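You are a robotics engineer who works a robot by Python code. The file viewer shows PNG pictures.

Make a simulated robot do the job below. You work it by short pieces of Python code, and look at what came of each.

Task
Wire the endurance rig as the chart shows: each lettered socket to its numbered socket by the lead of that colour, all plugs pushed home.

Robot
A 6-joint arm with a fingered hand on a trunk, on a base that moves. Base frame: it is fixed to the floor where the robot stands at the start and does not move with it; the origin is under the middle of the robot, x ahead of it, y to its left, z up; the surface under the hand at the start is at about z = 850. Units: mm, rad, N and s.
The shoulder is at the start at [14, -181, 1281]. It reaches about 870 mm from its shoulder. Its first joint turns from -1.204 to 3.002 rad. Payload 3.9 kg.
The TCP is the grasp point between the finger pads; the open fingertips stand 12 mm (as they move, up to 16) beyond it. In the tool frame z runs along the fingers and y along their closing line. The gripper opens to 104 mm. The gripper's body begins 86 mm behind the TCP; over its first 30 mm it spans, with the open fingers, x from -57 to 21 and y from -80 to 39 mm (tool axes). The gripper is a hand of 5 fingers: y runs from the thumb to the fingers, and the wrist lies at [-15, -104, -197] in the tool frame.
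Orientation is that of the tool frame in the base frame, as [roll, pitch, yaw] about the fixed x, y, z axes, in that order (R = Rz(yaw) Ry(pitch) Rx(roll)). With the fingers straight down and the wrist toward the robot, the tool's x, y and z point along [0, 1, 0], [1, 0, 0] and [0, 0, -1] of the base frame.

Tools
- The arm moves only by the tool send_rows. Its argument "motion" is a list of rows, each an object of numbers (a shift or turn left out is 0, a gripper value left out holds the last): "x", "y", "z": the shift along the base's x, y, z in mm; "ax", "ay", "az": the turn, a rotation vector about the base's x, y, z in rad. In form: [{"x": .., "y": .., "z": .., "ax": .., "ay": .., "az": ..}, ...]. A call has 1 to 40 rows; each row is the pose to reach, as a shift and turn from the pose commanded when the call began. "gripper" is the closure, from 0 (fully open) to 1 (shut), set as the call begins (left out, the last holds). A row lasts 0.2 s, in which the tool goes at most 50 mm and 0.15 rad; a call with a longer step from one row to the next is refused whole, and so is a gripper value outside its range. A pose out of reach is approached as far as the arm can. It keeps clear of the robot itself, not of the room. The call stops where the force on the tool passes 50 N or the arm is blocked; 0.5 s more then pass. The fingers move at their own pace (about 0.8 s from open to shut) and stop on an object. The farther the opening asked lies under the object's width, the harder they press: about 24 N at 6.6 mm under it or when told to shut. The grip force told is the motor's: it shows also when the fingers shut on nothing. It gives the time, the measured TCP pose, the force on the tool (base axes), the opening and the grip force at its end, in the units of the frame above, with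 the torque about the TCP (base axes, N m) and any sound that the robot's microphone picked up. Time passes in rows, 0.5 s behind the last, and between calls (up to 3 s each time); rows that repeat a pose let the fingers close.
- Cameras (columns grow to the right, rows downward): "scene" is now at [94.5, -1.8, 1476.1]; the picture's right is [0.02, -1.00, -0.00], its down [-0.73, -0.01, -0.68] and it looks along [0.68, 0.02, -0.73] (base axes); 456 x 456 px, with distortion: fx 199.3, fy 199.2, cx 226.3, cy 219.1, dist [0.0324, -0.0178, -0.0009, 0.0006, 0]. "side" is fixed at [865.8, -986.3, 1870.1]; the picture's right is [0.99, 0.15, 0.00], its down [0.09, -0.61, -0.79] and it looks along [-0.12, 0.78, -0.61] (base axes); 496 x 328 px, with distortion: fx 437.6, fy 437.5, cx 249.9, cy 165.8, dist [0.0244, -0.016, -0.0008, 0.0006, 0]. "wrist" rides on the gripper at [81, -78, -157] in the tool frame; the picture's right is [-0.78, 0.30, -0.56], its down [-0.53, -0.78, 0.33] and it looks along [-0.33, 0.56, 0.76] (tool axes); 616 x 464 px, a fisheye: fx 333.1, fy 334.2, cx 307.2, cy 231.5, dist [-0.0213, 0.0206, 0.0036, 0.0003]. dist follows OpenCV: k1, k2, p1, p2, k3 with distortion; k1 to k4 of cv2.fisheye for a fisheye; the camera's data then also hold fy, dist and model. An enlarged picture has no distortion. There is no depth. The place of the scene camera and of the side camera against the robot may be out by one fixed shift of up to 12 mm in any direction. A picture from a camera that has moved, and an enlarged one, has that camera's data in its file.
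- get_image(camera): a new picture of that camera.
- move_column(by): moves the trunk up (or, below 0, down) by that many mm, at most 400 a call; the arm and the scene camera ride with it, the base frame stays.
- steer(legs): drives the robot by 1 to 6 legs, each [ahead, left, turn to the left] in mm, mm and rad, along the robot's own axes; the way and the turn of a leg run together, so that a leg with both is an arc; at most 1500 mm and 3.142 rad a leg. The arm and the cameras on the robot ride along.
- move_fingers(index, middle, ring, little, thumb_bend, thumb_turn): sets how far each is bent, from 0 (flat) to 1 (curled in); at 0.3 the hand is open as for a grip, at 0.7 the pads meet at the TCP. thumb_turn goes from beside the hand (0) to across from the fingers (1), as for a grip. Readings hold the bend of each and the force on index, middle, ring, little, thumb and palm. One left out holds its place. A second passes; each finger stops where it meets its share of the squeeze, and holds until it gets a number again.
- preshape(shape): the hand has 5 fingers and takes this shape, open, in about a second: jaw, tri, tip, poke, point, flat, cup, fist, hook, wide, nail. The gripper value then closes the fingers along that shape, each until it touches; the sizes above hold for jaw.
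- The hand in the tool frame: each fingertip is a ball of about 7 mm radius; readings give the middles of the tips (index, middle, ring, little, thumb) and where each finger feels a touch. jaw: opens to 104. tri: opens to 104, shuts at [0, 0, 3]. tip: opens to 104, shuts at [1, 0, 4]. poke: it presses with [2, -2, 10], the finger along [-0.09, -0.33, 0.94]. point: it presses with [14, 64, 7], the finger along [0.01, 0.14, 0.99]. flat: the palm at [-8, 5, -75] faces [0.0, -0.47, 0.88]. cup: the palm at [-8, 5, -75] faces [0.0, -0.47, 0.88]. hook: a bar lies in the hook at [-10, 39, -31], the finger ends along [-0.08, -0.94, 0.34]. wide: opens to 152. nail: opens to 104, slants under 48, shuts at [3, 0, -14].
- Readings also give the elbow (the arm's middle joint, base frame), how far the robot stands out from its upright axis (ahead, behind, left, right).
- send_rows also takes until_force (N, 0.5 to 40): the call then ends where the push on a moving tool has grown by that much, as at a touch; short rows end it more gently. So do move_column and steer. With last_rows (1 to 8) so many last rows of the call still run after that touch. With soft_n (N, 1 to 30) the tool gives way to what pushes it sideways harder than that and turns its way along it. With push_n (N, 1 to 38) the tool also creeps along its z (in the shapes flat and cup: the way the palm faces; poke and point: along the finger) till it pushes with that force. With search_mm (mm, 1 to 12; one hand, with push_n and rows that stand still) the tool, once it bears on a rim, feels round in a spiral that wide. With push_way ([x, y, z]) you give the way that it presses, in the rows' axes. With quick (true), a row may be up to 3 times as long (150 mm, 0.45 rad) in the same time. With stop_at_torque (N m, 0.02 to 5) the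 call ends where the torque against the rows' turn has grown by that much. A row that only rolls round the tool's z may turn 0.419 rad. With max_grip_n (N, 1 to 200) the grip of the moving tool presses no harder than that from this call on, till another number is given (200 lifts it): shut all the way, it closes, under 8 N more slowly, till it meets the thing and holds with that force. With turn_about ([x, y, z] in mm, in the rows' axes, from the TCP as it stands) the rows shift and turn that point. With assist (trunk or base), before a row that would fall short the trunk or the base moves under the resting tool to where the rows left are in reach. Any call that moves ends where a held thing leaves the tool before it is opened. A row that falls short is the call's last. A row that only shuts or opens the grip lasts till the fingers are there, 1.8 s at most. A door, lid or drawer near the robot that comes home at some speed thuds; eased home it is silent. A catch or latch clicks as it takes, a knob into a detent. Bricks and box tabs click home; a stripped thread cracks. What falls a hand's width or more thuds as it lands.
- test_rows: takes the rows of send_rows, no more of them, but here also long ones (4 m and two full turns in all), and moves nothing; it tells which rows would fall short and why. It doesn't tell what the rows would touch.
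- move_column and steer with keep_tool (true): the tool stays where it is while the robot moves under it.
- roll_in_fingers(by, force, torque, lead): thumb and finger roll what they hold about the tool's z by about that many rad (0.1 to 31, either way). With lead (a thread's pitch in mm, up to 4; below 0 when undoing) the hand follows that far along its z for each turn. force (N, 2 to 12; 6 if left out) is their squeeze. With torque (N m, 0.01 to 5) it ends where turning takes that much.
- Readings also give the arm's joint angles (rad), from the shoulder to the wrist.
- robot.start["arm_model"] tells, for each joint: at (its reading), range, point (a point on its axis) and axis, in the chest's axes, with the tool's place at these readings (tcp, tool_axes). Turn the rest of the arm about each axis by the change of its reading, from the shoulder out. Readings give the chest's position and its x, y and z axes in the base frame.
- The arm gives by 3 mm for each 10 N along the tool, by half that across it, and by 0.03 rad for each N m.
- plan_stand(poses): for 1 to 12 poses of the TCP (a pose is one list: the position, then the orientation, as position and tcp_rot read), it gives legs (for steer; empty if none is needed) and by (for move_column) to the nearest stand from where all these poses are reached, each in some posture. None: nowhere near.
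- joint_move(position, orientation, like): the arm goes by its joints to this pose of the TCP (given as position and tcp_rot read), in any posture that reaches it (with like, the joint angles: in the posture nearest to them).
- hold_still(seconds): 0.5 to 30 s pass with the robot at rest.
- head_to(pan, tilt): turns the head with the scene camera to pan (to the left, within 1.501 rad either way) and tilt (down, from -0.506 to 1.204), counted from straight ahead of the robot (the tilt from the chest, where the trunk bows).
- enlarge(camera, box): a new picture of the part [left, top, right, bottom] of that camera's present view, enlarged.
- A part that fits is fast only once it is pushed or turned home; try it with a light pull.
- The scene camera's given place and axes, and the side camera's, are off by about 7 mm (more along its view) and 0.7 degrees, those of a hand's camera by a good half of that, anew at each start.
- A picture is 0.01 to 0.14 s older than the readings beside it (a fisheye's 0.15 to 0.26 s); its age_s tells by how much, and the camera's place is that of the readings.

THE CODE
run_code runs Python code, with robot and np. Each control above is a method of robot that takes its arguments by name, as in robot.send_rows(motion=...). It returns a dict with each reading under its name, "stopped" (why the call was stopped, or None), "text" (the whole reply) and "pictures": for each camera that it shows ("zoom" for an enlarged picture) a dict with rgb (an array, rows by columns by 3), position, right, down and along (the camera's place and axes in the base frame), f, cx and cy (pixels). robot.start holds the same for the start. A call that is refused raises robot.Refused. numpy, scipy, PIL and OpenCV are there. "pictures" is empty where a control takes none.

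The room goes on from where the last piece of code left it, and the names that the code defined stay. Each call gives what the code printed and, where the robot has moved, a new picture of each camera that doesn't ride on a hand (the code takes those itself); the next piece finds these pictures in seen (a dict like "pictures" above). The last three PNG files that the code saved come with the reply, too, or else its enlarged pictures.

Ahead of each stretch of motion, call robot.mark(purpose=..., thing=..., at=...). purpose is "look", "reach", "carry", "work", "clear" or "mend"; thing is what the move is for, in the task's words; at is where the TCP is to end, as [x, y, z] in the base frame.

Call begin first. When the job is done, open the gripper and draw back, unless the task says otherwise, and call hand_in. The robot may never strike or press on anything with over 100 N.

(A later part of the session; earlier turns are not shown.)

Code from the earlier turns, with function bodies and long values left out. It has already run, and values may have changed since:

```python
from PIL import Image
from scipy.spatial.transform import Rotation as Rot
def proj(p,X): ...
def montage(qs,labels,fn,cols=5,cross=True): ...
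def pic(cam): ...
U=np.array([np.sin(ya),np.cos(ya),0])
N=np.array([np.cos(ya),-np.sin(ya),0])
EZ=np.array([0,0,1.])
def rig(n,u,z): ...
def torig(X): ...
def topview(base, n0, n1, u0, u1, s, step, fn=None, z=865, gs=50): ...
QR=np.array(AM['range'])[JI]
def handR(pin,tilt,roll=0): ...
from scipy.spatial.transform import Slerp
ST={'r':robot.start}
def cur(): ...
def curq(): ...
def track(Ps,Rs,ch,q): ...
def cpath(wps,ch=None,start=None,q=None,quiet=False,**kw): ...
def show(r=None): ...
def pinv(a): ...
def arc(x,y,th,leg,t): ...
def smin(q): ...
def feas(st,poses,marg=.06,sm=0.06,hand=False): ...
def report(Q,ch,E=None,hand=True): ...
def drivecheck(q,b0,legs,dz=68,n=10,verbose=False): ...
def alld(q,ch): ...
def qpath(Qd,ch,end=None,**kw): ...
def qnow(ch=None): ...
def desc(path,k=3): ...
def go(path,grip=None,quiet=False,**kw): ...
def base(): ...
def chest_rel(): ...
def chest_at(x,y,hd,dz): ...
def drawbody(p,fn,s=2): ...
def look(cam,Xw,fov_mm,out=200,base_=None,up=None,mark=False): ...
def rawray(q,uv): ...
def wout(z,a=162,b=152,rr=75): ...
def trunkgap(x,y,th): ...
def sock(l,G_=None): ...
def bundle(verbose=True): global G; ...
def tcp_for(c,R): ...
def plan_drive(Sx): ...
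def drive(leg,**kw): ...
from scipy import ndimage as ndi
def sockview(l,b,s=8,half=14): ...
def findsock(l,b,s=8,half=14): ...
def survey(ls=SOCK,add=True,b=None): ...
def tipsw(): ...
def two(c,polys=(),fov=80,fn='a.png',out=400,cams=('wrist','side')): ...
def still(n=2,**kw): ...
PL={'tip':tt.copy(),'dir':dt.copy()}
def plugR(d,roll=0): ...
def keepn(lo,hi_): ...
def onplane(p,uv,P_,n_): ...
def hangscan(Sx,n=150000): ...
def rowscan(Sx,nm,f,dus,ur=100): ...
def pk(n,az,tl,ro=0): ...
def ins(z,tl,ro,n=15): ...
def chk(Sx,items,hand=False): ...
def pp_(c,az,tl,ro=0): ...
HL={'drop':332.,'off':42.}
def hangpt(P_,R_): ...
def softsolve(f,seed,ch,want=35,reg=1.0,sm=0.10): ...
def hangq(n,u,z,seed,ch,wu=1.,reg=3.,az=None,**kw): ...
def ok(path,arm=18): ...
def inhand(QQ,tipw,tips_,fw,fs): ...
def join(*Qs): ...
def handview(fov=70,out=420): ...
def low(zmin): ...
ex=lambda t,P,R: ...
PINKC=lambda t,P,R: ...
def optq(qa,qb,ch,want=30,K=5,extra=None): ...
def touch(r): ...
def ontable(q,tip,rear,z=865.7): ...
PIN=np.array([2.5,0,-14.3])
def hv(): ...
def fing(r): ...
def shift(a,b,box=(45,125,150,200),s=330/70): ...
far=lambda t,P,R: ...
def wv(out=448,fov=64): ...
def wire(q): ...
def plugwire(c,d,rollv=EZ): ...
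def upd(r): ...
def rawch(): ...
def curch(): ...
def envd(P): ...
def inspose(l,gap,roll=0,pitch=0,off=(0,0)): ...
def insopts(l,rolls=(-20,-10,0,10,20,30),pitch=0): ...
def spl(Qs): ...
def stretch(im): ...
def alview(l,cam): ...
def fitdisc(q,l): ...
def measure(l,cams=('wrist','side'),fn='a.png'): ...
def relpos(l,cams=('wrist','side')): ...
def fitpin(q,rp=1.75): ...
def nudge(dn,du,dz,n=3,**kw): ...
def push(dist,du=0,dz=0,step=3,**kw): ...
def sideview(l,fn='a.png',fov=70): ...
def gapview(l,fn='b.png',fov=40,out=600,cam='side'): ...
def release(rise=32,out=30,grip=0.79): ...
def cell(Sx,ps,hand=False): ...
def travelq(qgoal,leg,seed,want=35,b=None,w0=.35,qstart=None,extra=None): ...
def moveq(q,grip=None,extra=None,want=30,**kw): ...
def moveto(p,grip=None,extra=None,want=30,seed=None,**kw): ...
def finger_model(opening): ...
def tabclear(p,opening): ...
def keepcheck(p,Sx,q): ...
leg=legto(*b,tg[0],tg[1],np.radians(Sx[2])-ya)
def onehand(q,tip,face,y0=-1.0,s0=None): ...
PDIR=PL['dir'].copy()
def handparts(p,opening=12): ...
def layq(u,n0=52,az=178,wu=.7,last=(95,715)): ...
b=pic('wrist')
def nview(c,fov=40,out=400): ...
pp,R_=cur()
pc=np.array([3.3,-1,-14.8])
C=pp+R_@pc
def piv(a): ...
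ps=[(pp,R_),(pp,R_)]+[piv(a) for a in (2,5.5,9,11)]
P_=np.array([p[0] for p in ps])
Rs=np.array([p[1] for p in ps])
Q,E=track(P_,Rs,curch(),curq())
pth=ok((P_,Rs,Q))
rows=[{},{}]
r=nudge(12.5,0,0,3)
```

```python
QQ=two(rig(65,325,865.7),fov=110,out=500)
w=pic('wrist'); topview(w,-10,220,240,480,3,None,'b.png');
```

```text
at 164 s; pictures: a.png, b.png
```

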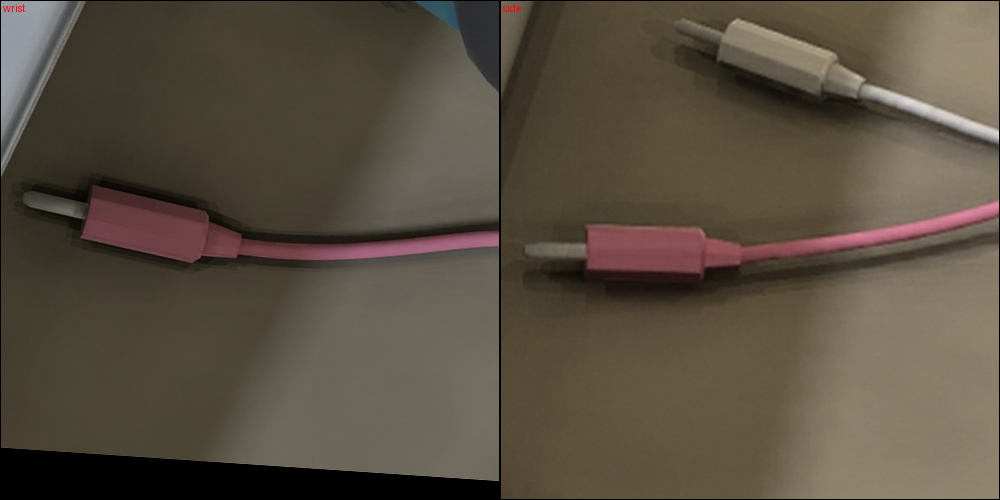

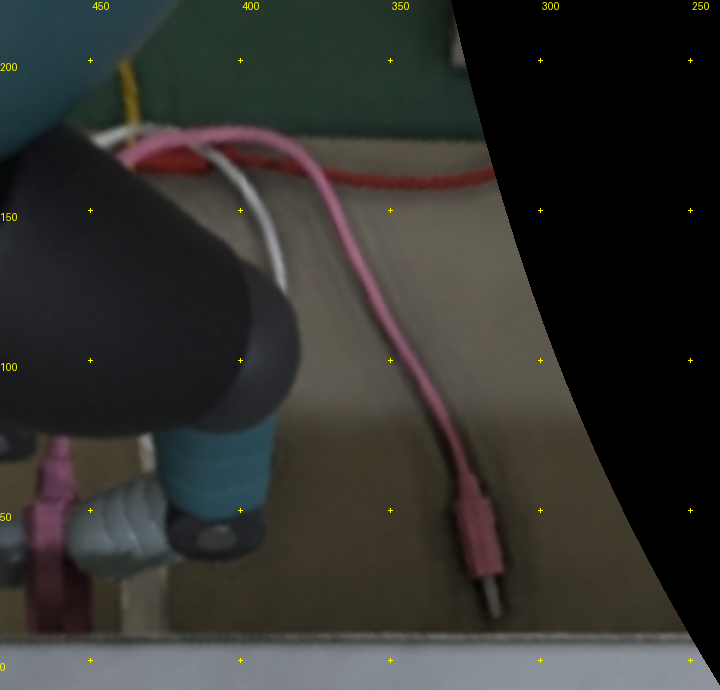

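```python
c1,az1=ontable(QQ[0],(23,198),(240,246)); c2,az2=ontable(QQ[1],(23,250),(241,253))
ch=curch()
for tl in (26,28,30,33):
  for ro in (-8,0,8):
    p=pp_(c2+2.5*EZ-2*pinv(az2),az2,tl,ro); c,q=feas(ch,[p,(p[0]+EZ*30+N*10,p[1])],sm=0.0); cH,_=feas(ch,[p],sm=0.0,hand=True)
    print(tl,ro,c.round(0),cH.round(0),smin(q).round(2),np.minimum(q-QR[:,0],QR[:,1]-q).min(1).round(2),handparts(p,23)[:2])
```

```text
len 48.2 centre [ 41.9 320.2 865.7] az -167.4
len 48.0 centre [ 42.8 318.5 865.7] az -166.3
26 -8 [ 2. 27.] [2.] [0.2  0.19] [0.74 0.64] [([3.0, 35.0, -19.0], np.float64(29.3)), ([3.0, 35.0, -19.0], np.float64(30.3))]
26 0 [ 3. 29.] [3.] [0.21 0.19] [0.84 0.81] [([3.0, 35.0, -19.0], np.float64(29.1)), ([3.0, 35.0, -19.0], np.float64(30.1))]
26 8 [-2. 23.] [-2.] [0.21 0.2 ] [0.79 0.8 ] [([3.0, 35.0, -19.0], np.float64(29.0)), ([85.0, -85.0, -166.0], np.float64(29.6))]
28 -8 [-4. 19.] [-4.] [0.19 0.19] [0.76 0.68] [([3.0, 35.0, -19.0], np.float64(29.4)), ([3.0, 35.0, -19.0], np.float64(30.4))]
28 0 [-2. 22.] [-2.] [0.2  0.19] [0.78 0.79] [([3.0, 35.0, -19.0], np.float64(29.2)), ([3.0, 35.0, -19.0], np.float64(30.2))]
28 8 [-6. 17.] [-6.] [0.21 0.2 ] [0.74 0.74] [([3.0, 35.0, -19.0], np.float64(29.2)), ([3.0, 35.0, -19.0], np.float64(30.2))]
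30 -8 [-8. 13.] [-8.] [0.17 0.18] [0.7  0.71] [([3.0, 35.0, -19.0], np.float64(29.6)), ([3.0, 35.0, -19.0], np.float64(30.6))]
30 0 [-7. 15.] [-7.] [0.19 0.19] [0.72 0.73] [([3.0, 35.0, -19.0], np.float64(29.4)), ([3.0, 35.0, -19.0], np.float64(30.4))]
30 8 [-10.  11.] [-10.] [0.2  0.19] [0.69 0.69] [([3.0, 35.0, -19.0], np.float64(29.3)), ([3.0, 35.0, -19.0], np.float64(30.3))]
33 -8 [-14.   4.] [-14.] [0.15 0.16] [0.6  0.62] [([3.0, 35.0, -19.0], np.float64(29.8)), ([3.0, 35.0, -19.0], np.float64(30.8))]
33 0 [-13.   6.] [-13.] [0.17 0.18] [0.63 0.64] [([3.0, 35.0, -19.0], np.float64(29.6)), ([3.0, 35.0, -19.0], np.float64(30.6))]
33 8 [-15.   4.] [-15.] [0.18 0.19] [0.61 0.61] [([3.0, 35.0, -19.0], np.float64(29.5)), ([3.0, 35.0, -19.0], np.float64(30.5))]
at 164 s; pictures: none, as the robot has not moved
```

```python
cP=c2.copy(); azP=az2
def insN(l,tl,ro,gap=15):
    R=handR(-N,tl,ro); return (tcp_for(sock(l)+N*(gap+29),R),R)
for hd in (75,80,85,90):
  for ub in (60,90,114,140,170,200):
    Sx=(-503,ub,hd,68); out=[]
    for tl in (24,27):
        p=[pp_(cP+2.5*EZ-2*pinv(azP),azP,tl,ro) for ro in (-5,0)]+[insN('8',tl,ro,g_) for ro in (0,12) for g_ in (15,-14)]
        c,q=feas(Sx,p); out.append(c.round(0).astype(int).tolist())
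    print(hd,ub,out)
```

```text
75 60 [[-37, -38, -37, -40, -34, -38], [-35, -35, -36, -40, -33, -36]]
75 90 [[-32, -34, -25, -26, -37, -40], [-33, -35, -26, -27, -35, -40]]
75 114 [[-22, -25, -8, -4, -26, -28], [-26, -28, -11, -7, -26, -28]]
75 140 [[-9, -11, 18, 28, -8, -3], [-15, -16, 11, 22, -10, -5]]
75 170 [[10, 10, 57, 41, 25, 38], [1, 1, 45, 46, 19, 32]]
75 200 [[30, 33, 70, 41, 70, 41], [18, 21, 75, 46, 60, 46]]
80 60 [[-22, -24, -9, -7, -24, -28], [-24, -26, -11, -10, -24, -27]]
80 90 [[-7, -9, 18, 28, -6, -3], [-13, -14, 13, 21, -7, -4]]
80 114 [[8, 7, 49, 41, 18, 28], [-1, -1, 39, 46, 14, 23]]
80 140 [[26, 28, 70, 41, 56, 41], [15, 17, 74, 46, 47, 46]]
80 170 [[48, 54, 70, -99, 70, 41], [34, 39, 75, 46, 75, 46]]
80 200 [[67, 74, -99, -99, -99, -99], [54, 62, -99, -99, 75, -99]]
85 60 [[6, 5, 43, 41, 14, 21], [-2, -2, 34, 46, 10, 17]]
85 90 [[28, 29, 70, 41, 55, 41], [16, 18, 74, 46, 46, 46]]
85 114 [[46, 50, 70, 41, 70, 41], [32, 36, 75, 46, 75, 46]]
85 140 [[66, 73, -99, -99, 70, -99], [50, 57, -99, -99, 75, -99]]
85 170 [[68, 75, -99, -99, -99, -99], [59, 66, -99, -99, -99, -99]]
85 200 [[-99, 76, -99, -99, -99, -99], [60, 67, -99, -99, -99, -99]]
90 60 [[42, 45, 70, 41, 70, 41], [28, 32, 75, 46, 72, 46]]
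90 90 [[65, 72, -99, -99, 70, -99], [49, 56, 75, -99, 75, 46]]
90 114 [[68, 75, -99, -99, -99, -99], [58, 65, -99, -99, -99, -99]]
90 140 [[-99, 76, -99, -99, -99, -99], [59, 66, -99, -99, -99, -99]]
90 170 [[-99, -99, -99, -99, -99, -99], [-99, -99, -99, -99, -99, -99]]
90 200 [[-99, -99, -99, -99, -99, -99], [-99, -99, -99, -99, -99, -99]]
at 164 s; pictures: none, as the robot has not moved
```

```python
def leave(wps,rise=32,out=28,quiet=False,**kw):
    pp,R_=cur(); up=-R_[:,2]; up=up-N*(up@N); up/=np.linalg.norm(up)
    P_,Rs,Q=cpath([(pp+up*14+N*5,R_),(pp+up*rise+N*out,R_)]+list(wps),v0=4,quiet=quiet,**kw)
    return np.vstack([P_[:1],P_[:1],P_]),np.concatenate([Rs[:1],Rs[:1],Rs]),np.vstack([Q[:1],Q[:1],Q])
pg=pp_(cP+2.5*EZ-2*pinv(azP),azP,27,0); hov=(pg[0]+EZ*62+N*18,pg[1])
pp,R_=cur(); Rm=Slerp([0,1],Rot.from_matrix([R_,pg[1]]))(0.55).as_matrix()
pth=leave([(rig(60,362,1008),Rm),hov]); print(desc(pth,2)); ok(pth)
b=base(); leg=[0,0,np.radians(5.0)]; print([np.round(trunkgap(*arc(*b,leg,t))) for t in (0,.5,1)])
ch2=chest_at(*arc(*b,leg,1),68); print(feas(ch2,[hov,pg])[0],feas(ch2,[insN('8',27,ro,g_) for ro in (0,12) for g_ in (25,15,-14)])[0])
```

```text
rows 16 arm 40 bar@0 | hand 8 rig@0 | marg 0.23 j3@10 | smin 0.01@10 | dq 0.15 | err 0.000 | q [-0.22  1.23  1.22  2.16 -1.16 -0.92]
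   0 [ 15. 421. 989.] pin az -174 el -9
   2 [ 15. 421. 989.] pin az -174 el -9
   4 [  30.  426. 1013.] pin az -174 el -9
   6 [  53.  408. 1018.] pin az -173 el -7
   8 [  58.  384. 1014.] pin az -171 el -6
   10 [  60.  368. 1010.] pin az -170 el -4
   12 [  60.  356. 1005.] pin az -170 el -3
   14 [ 60. 331. 970.] pin az -168 el -1
   16 [ 59. 319. 927.] pin az -167 el -0
   17 [ 59. 318. 916.] pin az -166 el -0
None
Traceback (most recent call last):
  File "code123", line 7, in <module>
    pth=leave([(rig(60,362,1008),Rm),hov]); print(desc(pth,2)); ok(pth)
                                                                ~~^^^^^
  File "code64", line 7, in ok
    if not good: raise RuntimeError('path not ok: clear %.0f smin %.2f err %.1f'%(c.min(),smin(Q).min(),e))
                 ^^^^^^^^^^^^^^^^^^^^^^^^^^^^^^^^^^^^^^^^^^^^^^^^^^^^^^^^^^^^^^^^^^^^^^^^^^^^^^^^^^^^^^^^^^
RuntimeError: path not ok: clear 40 smin 0.01 err 0.0
at 164 s; pictures: none, as the robot has not moved
```

```python
print(pth[2].round(2)); print(smin(pth[2]).round(2)); print(QR.round(2))
def leaveq(qg,rise=30,out=24,extra=None,want=30,end=None,**kw):
    ch=curch(); pp,R_=cur(); up=-R_[:,2]; up=up-N*(up@N); up/=np.linalg.norm(up)
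    P_,Rs,Q=cpath([(pp+up*14+N*4,R_),(pp+up*rise+N*out,R_)],quiet=True,v=2,v0=2,v1=2)
    P_,Rs,Q=qpath(join(Q,optq(Q[-1],qg,ch,want=want,extra=extra)),ch,end=end,v0=5,**kw)
    return np.vstack([P_[:1],P_[:1],P_]),np.concatenate([Rs[:1],Rs[:1],Rs]),np.vstack([Q[:1],Q[:1],Q])
qh=feas(curch(),[hov])[1][0]; print(qh)
pth=leaveq(qh,end=hov); desc(pth,1)
```

```text
[[-0.01  1.16  1.67  1.5  -1.2  -0.09]
 [-0.01  1.16  1.67  1.5  -1.2  -0.09]
 [-0.01  1.16  1.67  1.5  -1.2  -0.09]
 [ 0.    1.17  1.67  1.51 -1.22 -0.09]
 [ 0.06  1.17  1.62  1.52 -1.27 -0.11]
 [ 0.09  1.19  1.55  1.57 -1.29 -0.18]
 [-0.01  1.28  1.54  1.72 -1.19 -0.26]
 [-0.11  1.37  1.53  1.87 -1.1  -0.34]
 [-0.21  1.46  1.51  2.02 -1.03 -0.44]
 [-0.3   1.53  1.49  2.17 -0.97 -0.54]
 [-0.39  1.6   1.46  2.32 -0.92 -0.65]
 [-0.48  1.66  1.43  2.48 -0.89 -0.77]
 [-0.56  1.72  1.39  2.63 -0.88 -0.89]
 [-0.53  1.64  1.37  2.58 -0.93 -0.92]
 [-0.42  1.5   1.34  2.43 -1.   -0.9 ]
 [-0.33  1.37  1.3   2.3  -1.08 -0.9 ]
 [-0.26  1.28  1.25  2.21 -1.13 -0.91]
 [-0.22  1.23  1.22  2.16 -1.16 -0.92]]
[0.18 0.18 0.18 0.18 0.18 0.17 0.14 0.12 0.09 0.07 0.05 0.03 0.01 0.04 0.09 0.13 0.16 0.17]
[[-1.15  2.97]
 [-0.4   2.57]
 [ 0.03  2.51]
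 [-2.86  2.86]
 [-2.01  2.01]
 [-3.    3.  ]]
[-0.22  1.23  1.22  2.16 -1.16 -0.92]
rows 10 arm 40 bar@0 | hand 8 rig@0 | marg 0.70 j3@9 | smin 0.17@6 | dq 0.15 | err 0.000 | q [-0.22  1.23  1.22  2.16 -1.16 -0.92]
   0 [ 15. 421. 989.] pin az -174 el -9
   1 [ 15. 421. 989.] pin az -174 el -9
   2 [ 15. 421. 989.] pin az -174 el -9
   3 [ 18. 423. 998.] pin az -174 el -9
   4 [  30.  427. 1014.] pin az -174 el -9
   5 [  52.  418. 1009.] pin az -173 el -8
   6 [ 61. 398. 989.] pin az -171 el -6
   7 [ 61. 377. 968.] pin az -169 el -4
   8 [ 61. 356. 949.] pin az -168 el -2
   9 [ 60. 338. 933.] pin az -167 el -1
   10 [ 59. 325. 922.] pin az -166 el -0
   11 [ 59. 318. 916.] pin az -166 el -0
at 164 s; pictures: none, as the robot has not moved
```

```python
exJ=lambda t,P,R:(np.maximum(np.minimum(1010,1010-1.1*(396-P[...,1]))-P[...,2],0)**2).sum(1)/60
pth=leaveq(qh,end=hov,extra=exJ); desc(pth,1); print(smin(pth[2]).round(2))
```

```text
rows 10 arm 40 bar@0 | hand 8 rig@0 | marg 0.70 j3@9 | smin 0.15@7 | dq 0.15 | err 0.000 | q [-0.22  1.23  1.22  2.16 -1.16 -0.92]
   0 [ 15. 421. 989.] pin az -174 el -9
   1 [ 15. 421. 989.] pin az -174 el -9
   2 [ 15. 421. 989.] pin az -174 el -9
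   3 [ 18. 423. 998.] pin az -174 el -9
   4 [  30.  427. 1014.] pin az -174 el -9
   5 [  53.  412. 1016.] pin az -173 el -8
   6 [  62.  388. 1004.] pin az -170 el -5
   7 [ 63. 365. 982.] pin az -168 el -3
   8 [ 63. 345. 961.] pin az -166 el -1
   9 [ 63. 323. 947.] pin az -165 el 1
   10 [ 61. 318. 929.] pin az -166 el 0
   11 [ 59. 318. 916.] pin az -166 el -0
[0.18 0.18 0.18 0.18 0.18 0.17 0.16 0.16 0.16 0.15 0.16 0.17]
at 164 s; pictures: none, as the robot has not moved
```

```python
ok(pth)
robot.mark(purpose='clear',thing='pink plug in socket J',at=pth[0][5].tolist())
def part(path,i,j=None): return tuple(x[i:j] for x in path)
r=go(pth,grip=0.79); touch(r)
robot.mark(purpose='reach',thing='free plug of the pink lead',at=pg[0].tolist())
r=drive([0,0,np.radians(5.0)],keep_tool=True)
QQ=two(cP,plugwire(cP,pinv(azP)),fov=90,out=500)
gapview('J');
```

```text
t=167.1 rig [ 62.5 316.6 915.2] F(n,u,z) [-0.3 -0.2 -0.3] w 22.4 g 0.0 q [-0.21  1.22  1.2   2.14 -1.18 -0.92] stop: None
[]
t=168.8 rig [ 62.8 317.7 913.9] F(n,u,z) [ 0.4 -0.7 -0.2] w 22.4 g 0.0 q [-0.52  1.39  1.17  2.54 -1.04 -1.13] stop: None
stand [-504.  116.] 84.8 gap [ 16. 204.]
at 169 s; pictures: scene, side, a.png, b.png
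```

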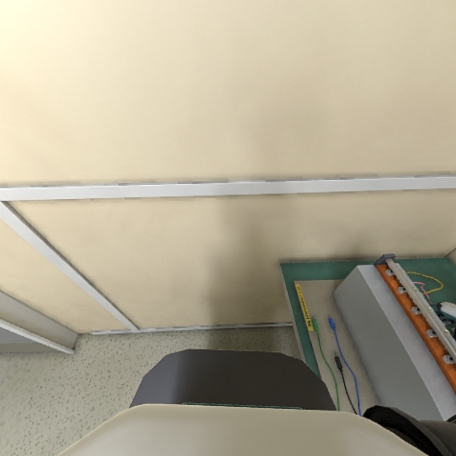

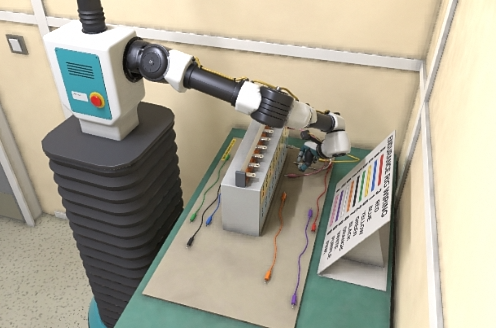

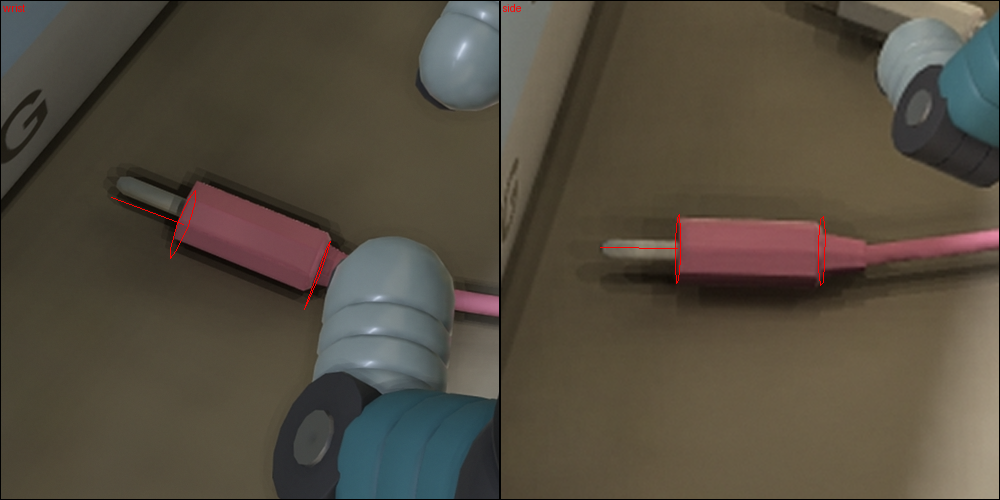

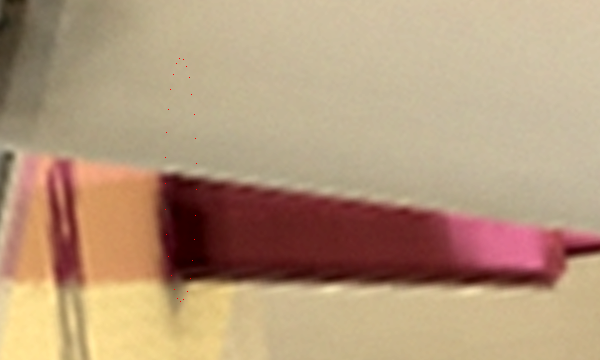

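```python
cP,azP=ontable(QQ[0],(117,183),(318,263))
pg=pp_(cP+2.5*EZ-2*pinv(azP),azP,27,0)
print(handparts(pg,23))
def descend(pg,over=6):
    pth=ok(cpath([(pg[0]+EZ*22+N*3,pg[1]),(pg[0]+EZ*10,pg[1])],v=25,v1=6)); r=go(pth)
    pp,R_=cur(); e=pg[0]+EZ*10-pp; print('err',(np.array([N,U,EZ])@e).round(1),np.degrees(Rot.from_matrix(pg[1]@R_.T).as_rotvec()).round(1))
    return r
r=descend(pg)
QQ=two(cP,plugwire(cP,pinv(azP)),fov=70,out=450); print(tipsw())
```

```text
len 39.5 centre [ 42.  320.9 865.7] az -167.4
[([3.0, 35.0, -19.0], np.float64(28.9)), ([3.0, 35.0, -19.0], np.float64(29.9)), ([3.0, 29.0, -17.0], np.float64(30.4)), ([3.0, 24.0, -15.0], np.float64(30.8))]
rows 5 arm 55 bar@4 | hand 24 table@4 | marg 0.35 j3@1 | smin 0.13@0 | dq 0.09 | err 0.000 | q [-0.4   1.22  1.19  2.31 -1.01 -1.05]
t=170.6 rig [ 39.5 320.1 866.3] F(n,u,z) [-0.6  0.4 -0.3] w 22.4 g 0.1 q [-0.42  1.23  1.2   2.32 -1.   -1.05] stop: None
err [ 0.3  0.3 -2. ] [0.1 0.1 0.1]
[[824.53 284.88 880.16]
 [850.79 265.11 904.5 ]
 [869.73 264.31 903.62]
 [882.5  265.74 905.29]
 [829.25 247.88 880.7 ]]
at 171 s; pictures: scene, side, a.png
```

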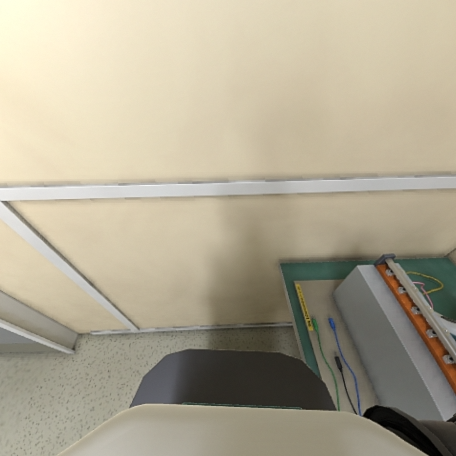

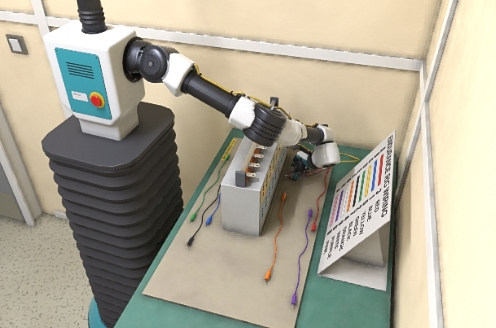

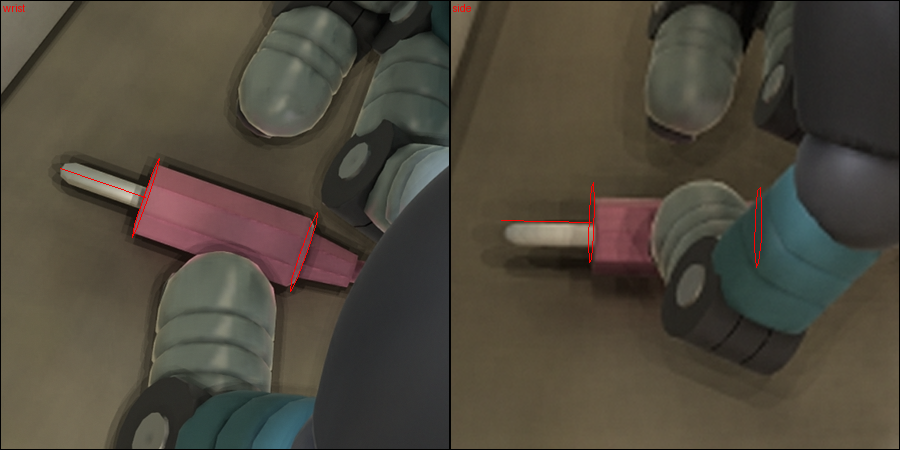

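```python
def pinch(depth=20):
    r=upd(robot.send_rows(motion=[dict(z=-float(z)) for z in np.arange(4,depth+1,4)],until_force=2.5)); show(r)
    if not r['stopped']: print('NO TOUCH'); return r
    r=still(4,gripper=1.0,max_grip_n=6,push_n=3,push_way=[0,0,-1]); fing(r); return r
r=pinch()
QQ=two(cP,[],fov=70,out=450)
```

```text
t=172.1 rig [ 39.6 319.7 852.7] F(n,u,z) [ 0.7 -0.5  1.8] w 22.1 g 0.0 q [-0.36  1.17  1.16  2.24 -1.03 -1.04] stop: stopped in row 5: the force on the tool changed by as much as was asked; the commanded pose now lies on the row's line, as far along as the tool got
t=174.1 rig [ 39.6 319.8 852.5] F(n,u,z) [-0.4  0.5  3.4] w 5.9 g 5.3 q [-0.35  1.16  1.16  2.23 -1.03 -1.04] stop: None
  tips [3.5, 8.5, -14.4] [3.1, -13.1, -15.2] f 7.2 6.2 ['touch: [[0.8, 6.1, -11.1], -, -, -, [1.7, -8.1, -13.0]]']
at 174 s; pictures: scene, side, a.png
```

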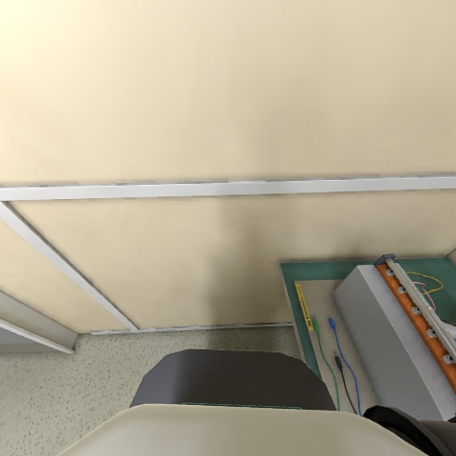

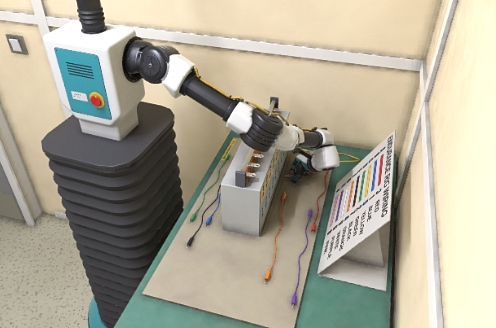

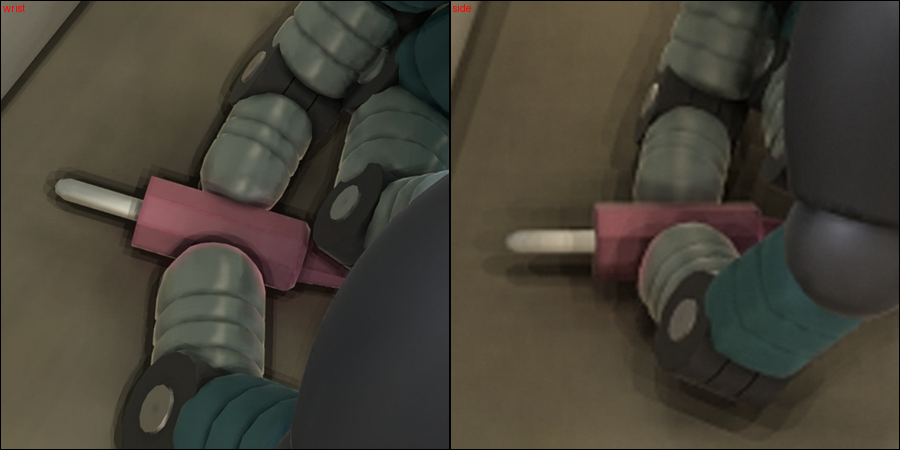

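```python
def setPL(c,az):
    global PDIR
    pp,R_=cur(); d=pinv(az); PL['tip']=R_.T@(c+27*d-pp); PL['dir']=R_.T@d; PDIR=PL['dir']; s=(PL['tip']-PIN)@PL['dir']; PL['c']=PL['tip']-s*PL['dir']
    print('PL',PL['tip'].round(1),PL['dir'].round(2),'pinch from face %.1f'%(s-14),'c',PL['c'].round(1))
c_,a_=ontable(QQ[0],(55,187),(296,256)); setPL(c_,a_)
inhand(QQ,(55,187),(56,241),(141,211),(146,241))
insopts('8',(-10,0,6,12))
for ro in (-10,0,6,12): print(ro,handparts(inspose('8',-14,ro,0))[:3])
```

```text
len 38.7 centre [ 42.7 319.2 865.7] az -164.0
PL [27.5 -2.9 -0.9] [ 0.89 -0.06  0.45] pinch from face 14.5 c [  2.1  -1.1 -13.7]
tip [26.66 -2.22  0.63] [0.3, 0.3] face [14.01 -1.01 -5.2 ] [0.5, 0.5] len 14.0 dir [ 0.9  -0.09  0.42] tilt 24.8 axis at pinch [  1.08   0.23 -11.17] from face 14.3
roll -10 arm [-99. -99.] hand [-99. -99.] smin [0.12 0.1 ] marg [0.06 0.06]
roll 0 arm [ 70. -99.] hand [ 33. -99.] smin [0.1  0.07] marg [0.23 0.06]
roll 6 arm [70. 41.] hand [39. 15.] smin [0.11 0.06] marg [0.49 0.25]
roll 12 arm [70. 41.] hand [43. 16.] smin [0.12 0.07] marg [0.66 0.5 ]
-10 [([2.0, -36.0, -15.0], np.float64(2.9)), ([2.0, -36.0, -15.0], np.float64(3.4)), ([85.0, -85.0, -166.0], np.float64(4.9))]
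0 [([2.0, -36.0, -15.0], np.float64(2.9)), ([2.0, -36.0, -15.0], np.float64(3.4)), ([2.0, -36.0, -15.0], np.float64(4.9))]
6 [([2.0, -36.0, -15.0], np.float64(2.9)), ([2.0, -36.0, -15.0], np.float64(3.4)), ([2.0, -36.0, -15.0], np.float64(4.9))]
12 [([2.0, -36.0, -15.0], np.float64(2.9)), ([2.0, -36.0, -15.0], np.float64(3.4)), ([2.0, -36.0, -15.0], np.float64(4.9))]
at 174 s; pictures: none, as the robot has not moved
```

```python
PL['tip']=np.array([27.0,-2.3,-0.3]); PL['dir']=np.array([.9,-.06,.43]); PL['dir']/=np.linalg.norm(PL['dir']); PDIR=PL['dir']
pa=inspose('8',16,10,0); pp,R_=cur()
robot.mark(purpose='carry',thing='pink plug to socket 8',at=pa[0].tolist())
pth=cpath([(pp+EZ*14+N*2,R_),(pp+EZ*38+N*9+U*18,Slerp([0,1],Rot.from_matrix([R_,pa[1]]))(0.4).as_matrix()),pa],v=22,v0=6,v1=5,acc=5); desc(pth,2)
r=go(ok(pth)); fing(r)
rel=measure('8')
```

```text
rows 9 arm 38 bar@0 | hand 13 table@0 | marg 0.50 j3@4 | smin 0.10@8 | dq 0.14 | err 0.000 | q [-0.56  1.44  1.47  2.22 -0.67 -0.46]
   0 [ 40. 320. 852.] pin az -168 el -0
   2 [ 43. 321. 871.] pin az -168 el -0
   4 [ 48. 342. 894.] pin az -175 el -1
   6 [ 44. 363. 905.] pin az 179 el -2
   8 [ 41. 371. 908.] pin az 177 el -2
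t=176.7 rig [ 40.8 371.3 905.8] F(n,u,z) [ 0.1 -0.2 -0.5] w 5.2 g 2.7 q [-0.56  1.44  1.47  2.21 -0.66 -0.46] stop: None
  tips [3.2, 8.7, -13.4] [1.1, -13.1, -15.5] f 4.2 4.4 ['touch: [[2.9, 4.0, -12.2], -, -, -, [1.9, -8.1, -14.1]]']
wrist disc [108.2 113.9] 33 tip [271.4 145.8] base [411.4 144.8] 6.1
side disc [118.7 138.9] 30 tip [281.8 151.5] base [420.9 151.7] 4.0
tip rel socket (n,u,z) [16.71 -3.54  1.03] res [ 0.05 -0.01 -0.05  0.01] model says [15.56  0.24 -1.68] pin yaw -0.7 pitch 0.7
at 177 s; pictures: scene, side, a.png
```

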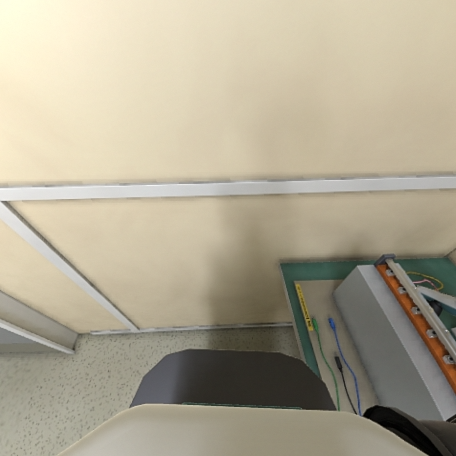

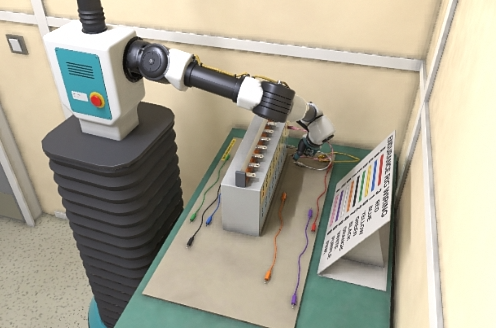

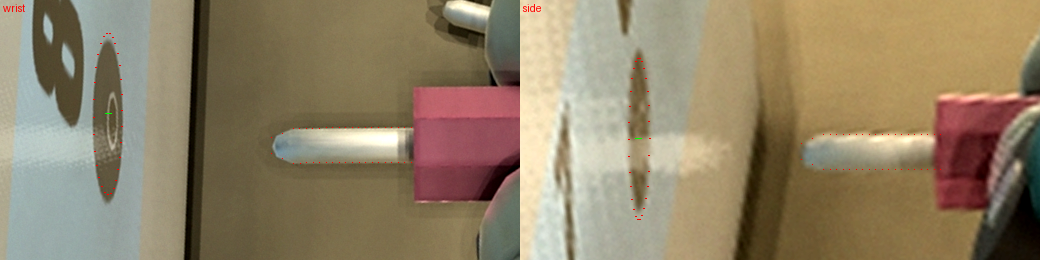

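```python
def fitdisc(q,l):
    g_=ndi.gaussian_filter(q['rgb'].astype(float).mean(2),1.0); an=np.linspace(0,2*np.pi,90,endpoint=False); c=sock(l)
    circ=lambda r_:proj(q,c+r_*(np.cos(an)[:,None]*U+np.sin(an)[:,None]*EZ))
    best=(-1e9,)
    for step,rg,c0,(ra,rb),cl in ((2,36,(0,0),(7.1,9.2),35),(.5,12,None,(7.6,8.5),70)):
        a,b=circ(ra),circ(rb)
        c0=c0 or best[1]; gx,gy=np.meshgrid(np.arange(-rg,rg+.1,step)*(1 if step>1 else .3)+c0[0],np.arange(-rg,rg+.1,step)+c0[1]); gx,gy=gx.ravel(),gy.ravel()
        f=lambda P_:ndi.map_coordinates(g_,[P_[None,:,1]+gy[:,None],P_[None,:,0]+gx[:,None]],order=1,mode='nearest')
        w_=0.2+(np.abs((circ(8)-proj(q,c))[:,1])/80)**2
        s=(np.clip(f(b)-f(a),-10,cl)*w_).mean(1); i=s.argmax(); best=(s[i],(gx[i],gy[i]))
    return proj(q,c)+best[1],circ(8.1)+best[1],best[0]
rel=measure('8'); Image.open('a.png').resize((1560,390),Image.BICUBIC).save('a.png')
```

```text
wrist disc [108.  120.9] 38 tip [271.4 145.8] base [411.4 144.8] 6.1
side disc [118.7 129.9] 24 tip [281.4 152.3] base [420.5 151.3] 4.0
tip rel socket (n,u,z) [16.46 -2.26 -1.12] res [ 0.02 -0.01 -0.03  0.  ] model says [15.56  0.24 -1.68] pin yaw -0.5 pitch -0.1
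at 177 s; pictures: a.png
```

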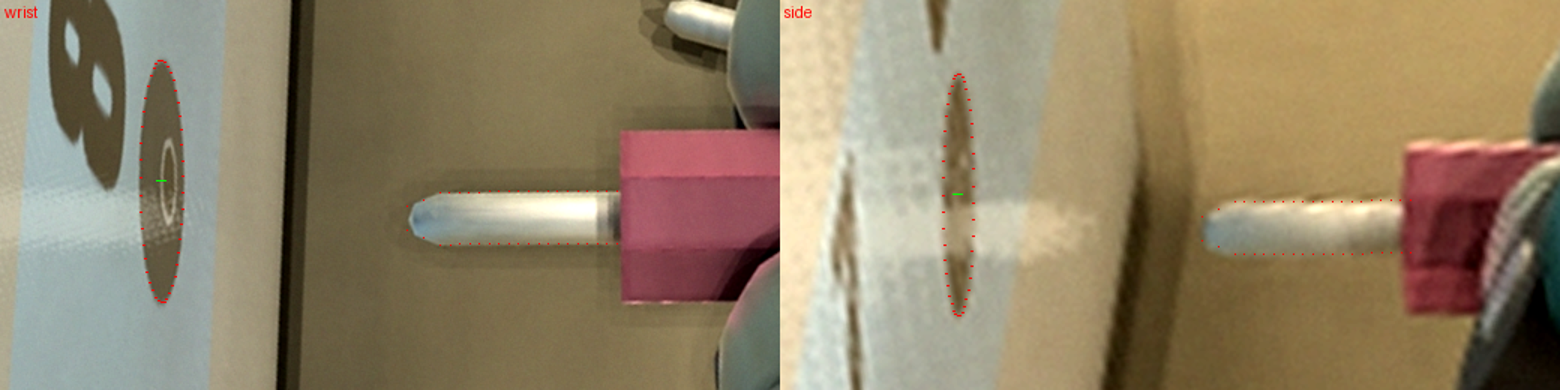

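```python
def rowsN(L): return [dict(zip('xyz',map(float,N*a+U*b+EZ*c))) for a,b,c in L]
def enter(rel,depth=11,until=3.0,**kw):
    n_,du,dz=rel; T=n_+depth; k=int(np.ceil(T/4.5)); L=[]
    for i in range(1,k+1):
        s=T*i/k; f=min(1,s/max(n_-7,3)); L.append((-s,-du*f,-dz*f))
    p0=torig(cur()[0]); r=upd(robot.send_rows(motion=rowsN(L),until_force=until,**kw)); show(r); fing(r)
    d=torig(cur()[0])-p0; print('moved',d.round(1),'pin in by %.1f'%(-d[0]-n_)); return -d[0]-n_
robot.mark(purpose='work',thing='pink plug into socket 8',at=(cur()[0]-N*30).tolist())
din=enter(rel[0]); sideview('8');
```

```text
t=179.0 rig [ 18.  373.2 907.1] F(n,u,z) [-1.8  0.2 -0.4] w 5.0 g 4.4 q [-0.67  1.53  1.55  2.32 -0.54 -0.48] stop: stopped in row 7: the force on the tool changed by as much as was asked; the commanded pose now lies on the row's line, as far along as the tool got
  tips [4.5, 9.3, -12.3] [1.1, -13.1, -15.5] f 3.8 3.9 ['touch: [[2.2, 4.1, -11.3], -, -, -, [1.8, -7.1, -13.1]]']
moved [-22.7   1.9   1.3] pin in by 6.3
at 179 s; pictures: scene, side, a.png
```

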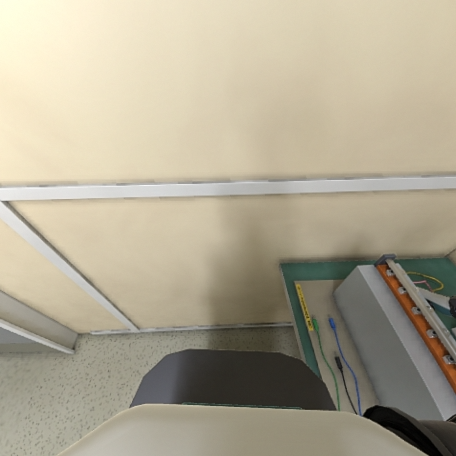

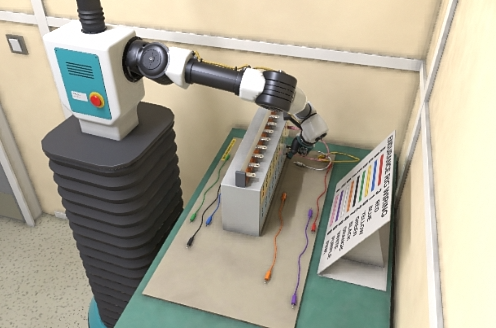

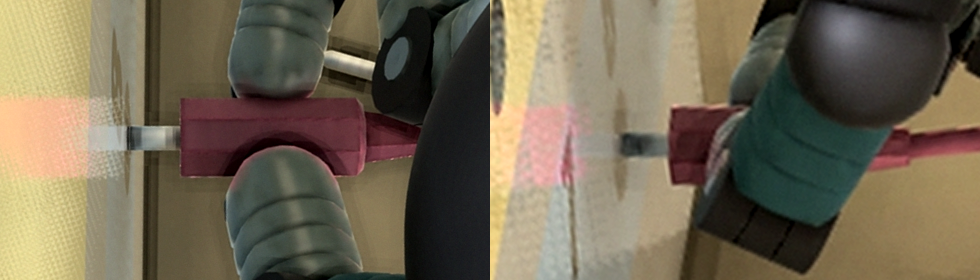

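```python
def home(dist=18.5,until=20,dz=0.3,du=0.0):
    pp,R_=cur(); P_=[pp-N*dist*i/7 for i in range(8)]; Q,E=track(P_,[R_]*8,curch(),curq()); report(Q,curch(),E)
    assert smin(Q).min()>0.03 and np.max(E)<0.5
    rows=[{},{}]+rowsN([(-dist*i/7,du*i/7,dz*i/7) for i in range(1,8)])
    r=upd(robot.send_rows(motion=rows,max_grip_n=200,until_force=until)); show(r); fing(r); return r
r=home(); sideview('8'); gapview('8');
```

```text
rows 8 arm 27 rig@7 | hand 3 rig@7 | marg 0.36 j3@7 | smin 0.04@7 | dq 0.03 | err 0.000 | q [-0.77  1.63  1.6   2.5  -0.44 -0.57]
t=181.1 rig [  7.5 373.4 908. ] F(n,u,z) [14.2 -4.   0.9] w 3.6 g 24.2 q [-0.77  1.64  1.58  2.54 -0.44 -0.6 ] stop: None
  tips [4.3, 8.0, -13.0] [0.3, -12.3, -14.6] f 21.8 24.7 ['touch: [[3.1, 4.1, -11.4], -, -, -, [2.2, -8.1, -11.1]]', 'heard: snap']
at 181 s; pictures: scene, side, a.png, b.png
```

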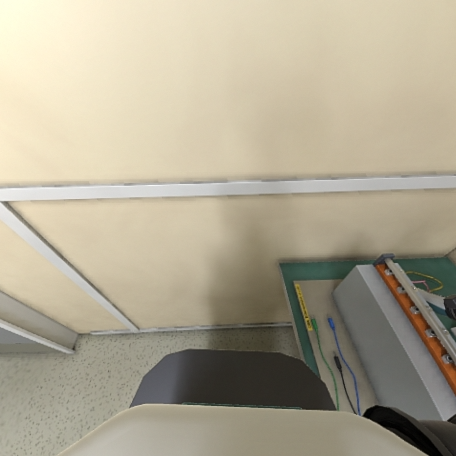

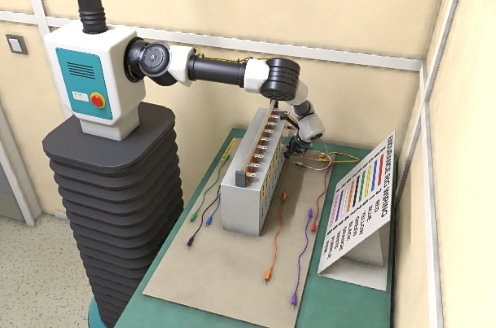

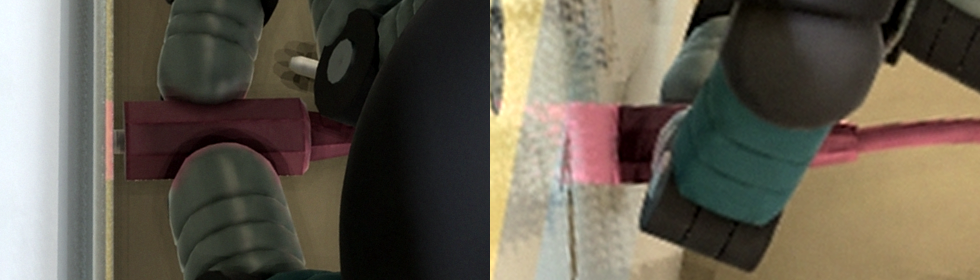

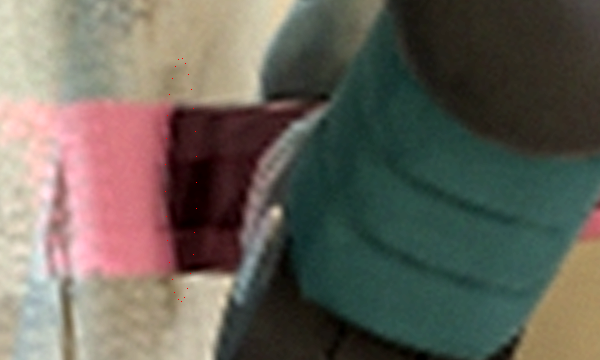

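```python
a=gapview('8',None,30,600,'wrist'); b=gapview('9',None,30,600,'wrist'); c=gapview('9',None,30,600,'side'); d=gapview('8',None,30,600,'side')
Image.fromarray(np.vstack([np.hstack([a,b]),np.hstack([d,c])])).save('a.png'); print(torig(pic('wrist')['position']))
```

```text
[  -1.61  325.84 1087.83]
at 181 s; pictures: a.png
```

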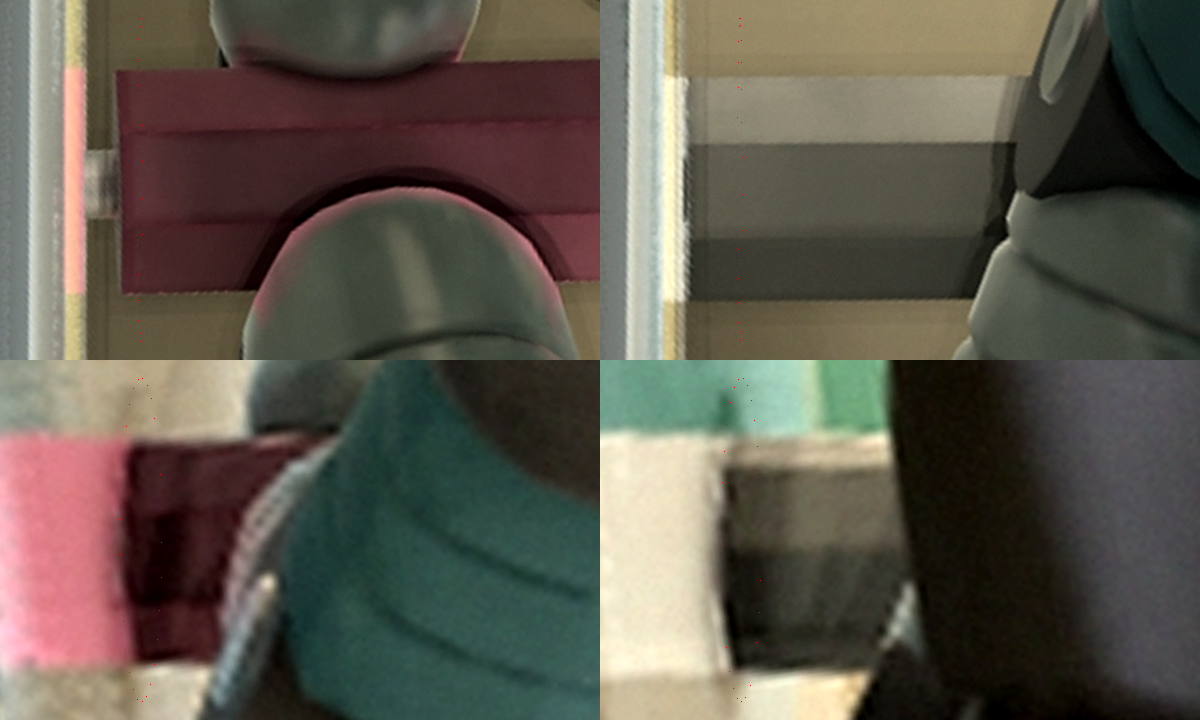

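```python
r=upd(robot.hold_still(seconds=0.5)); show(r); fing(r)
a=gapview('8',None,30,600,'wrist'); d=gapview('8',None,30,600,'side')
Image.fromarray(np.hstack([a,d])).save('a.png')
```

```text
t=181.6 rig [  7.5 373.4 908. ] F(n,u,z) [13.6 -3.5  0.9] w 3.6 g 24.6 q [-0.77  1.64  1.58  2.54 -0.44 -0.6 ] stop: None
  tips [4.3, 8.0, -13.0] [0.3, -12.3, -14.6] f 21.5 24.9 ['touch: [[2.5, 3.4, -10.8], -, -, -, [2.6, -8.0, -11.0]]']
at 182 s; pictures: scene, side, a.png
```

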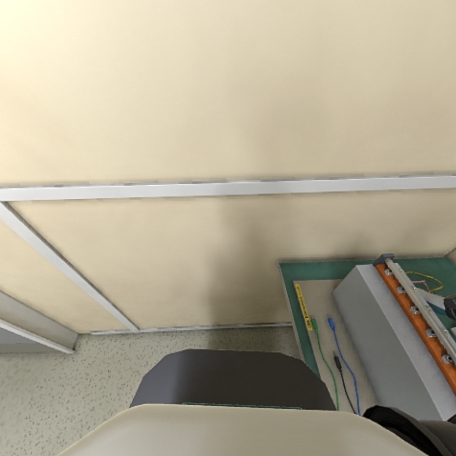

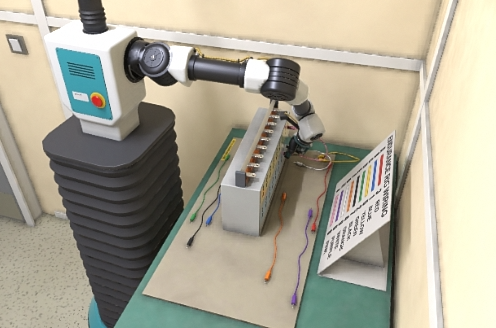

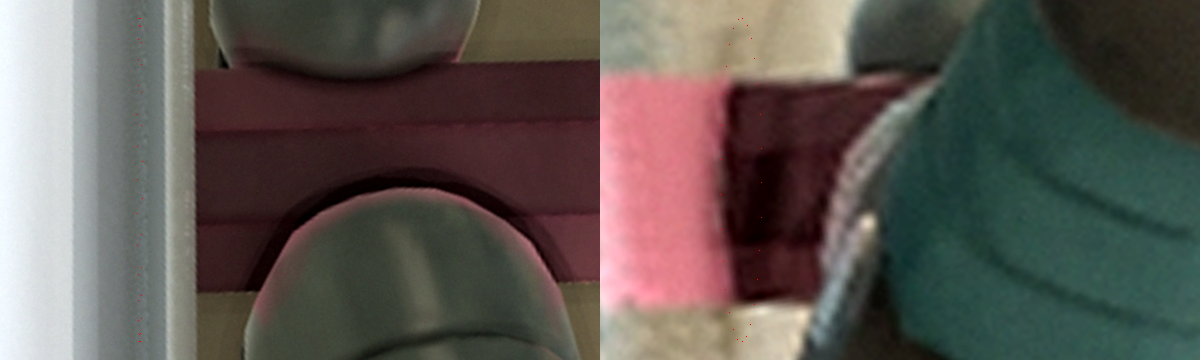

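```python
def pull(thing,target=3.0,k=0.6):
    F=np.array([N,U,EZ])@np.array(ST['r']['wrist_force']); robot.mark(purpose='work',thing='light pull on '+thing,at=(cur()[0]+N*3).tolist())
    r=nudge((F[0]+target)*k,F[1]*0.3,0,3); fing(r); return r
r=pull('pink plug in 8'); gapview('8','a.png',30);
s=pic('scene'); topview(s,-290,-110,-120,480,2,None,'b.png');
```

```text
t=182.5 rig [  9.7 372.4 906.3] F(n,u,z) [-1.2 -0.6 -0.7] w 3.5 g 24.1 q [-0.72  1.58  1.57  2.41 -0.49 -0.52] stop: None
  tips [4.3, 8.0, -13.0] [1.3, -12.8, -15.4] f 22.2 22.1 ['touch: [[4.2, 4.4, -10.7], -, -, -, [3.4, -7.8, -11.4]]']
at 183 s; pictures: scene, side, a.png, b.png
```

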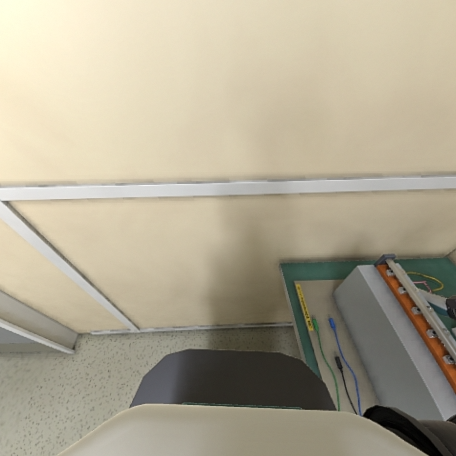

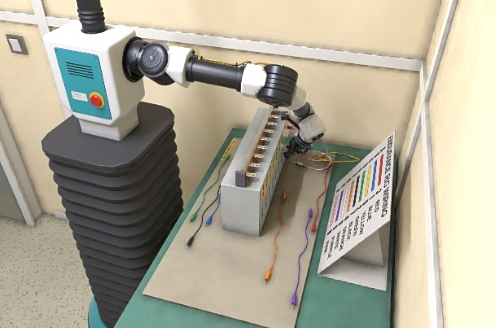

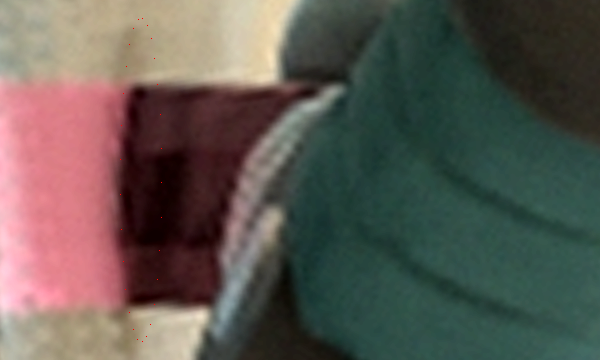

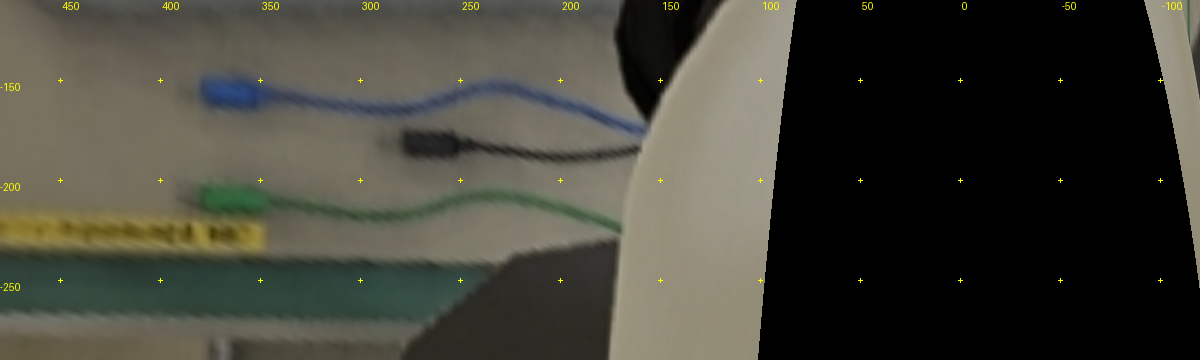

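```python
a=look('side',rig(90,390,910),300,600); a['rgb']=stretch(a['rgb']); b=look('side',rig(-185,280,865),200,600); b['rgb']=stretch(b['rgb'])
montage([a,b],['far','near'],'a.png',2)
topview(pic('side'),-260,-110,180,420,4,None,'b.png',865.7,20);
print(HL)
```

```text
{'drop': 310.0, 'off': 50.0}
at 183 s; pictures: a.png, b.png
```

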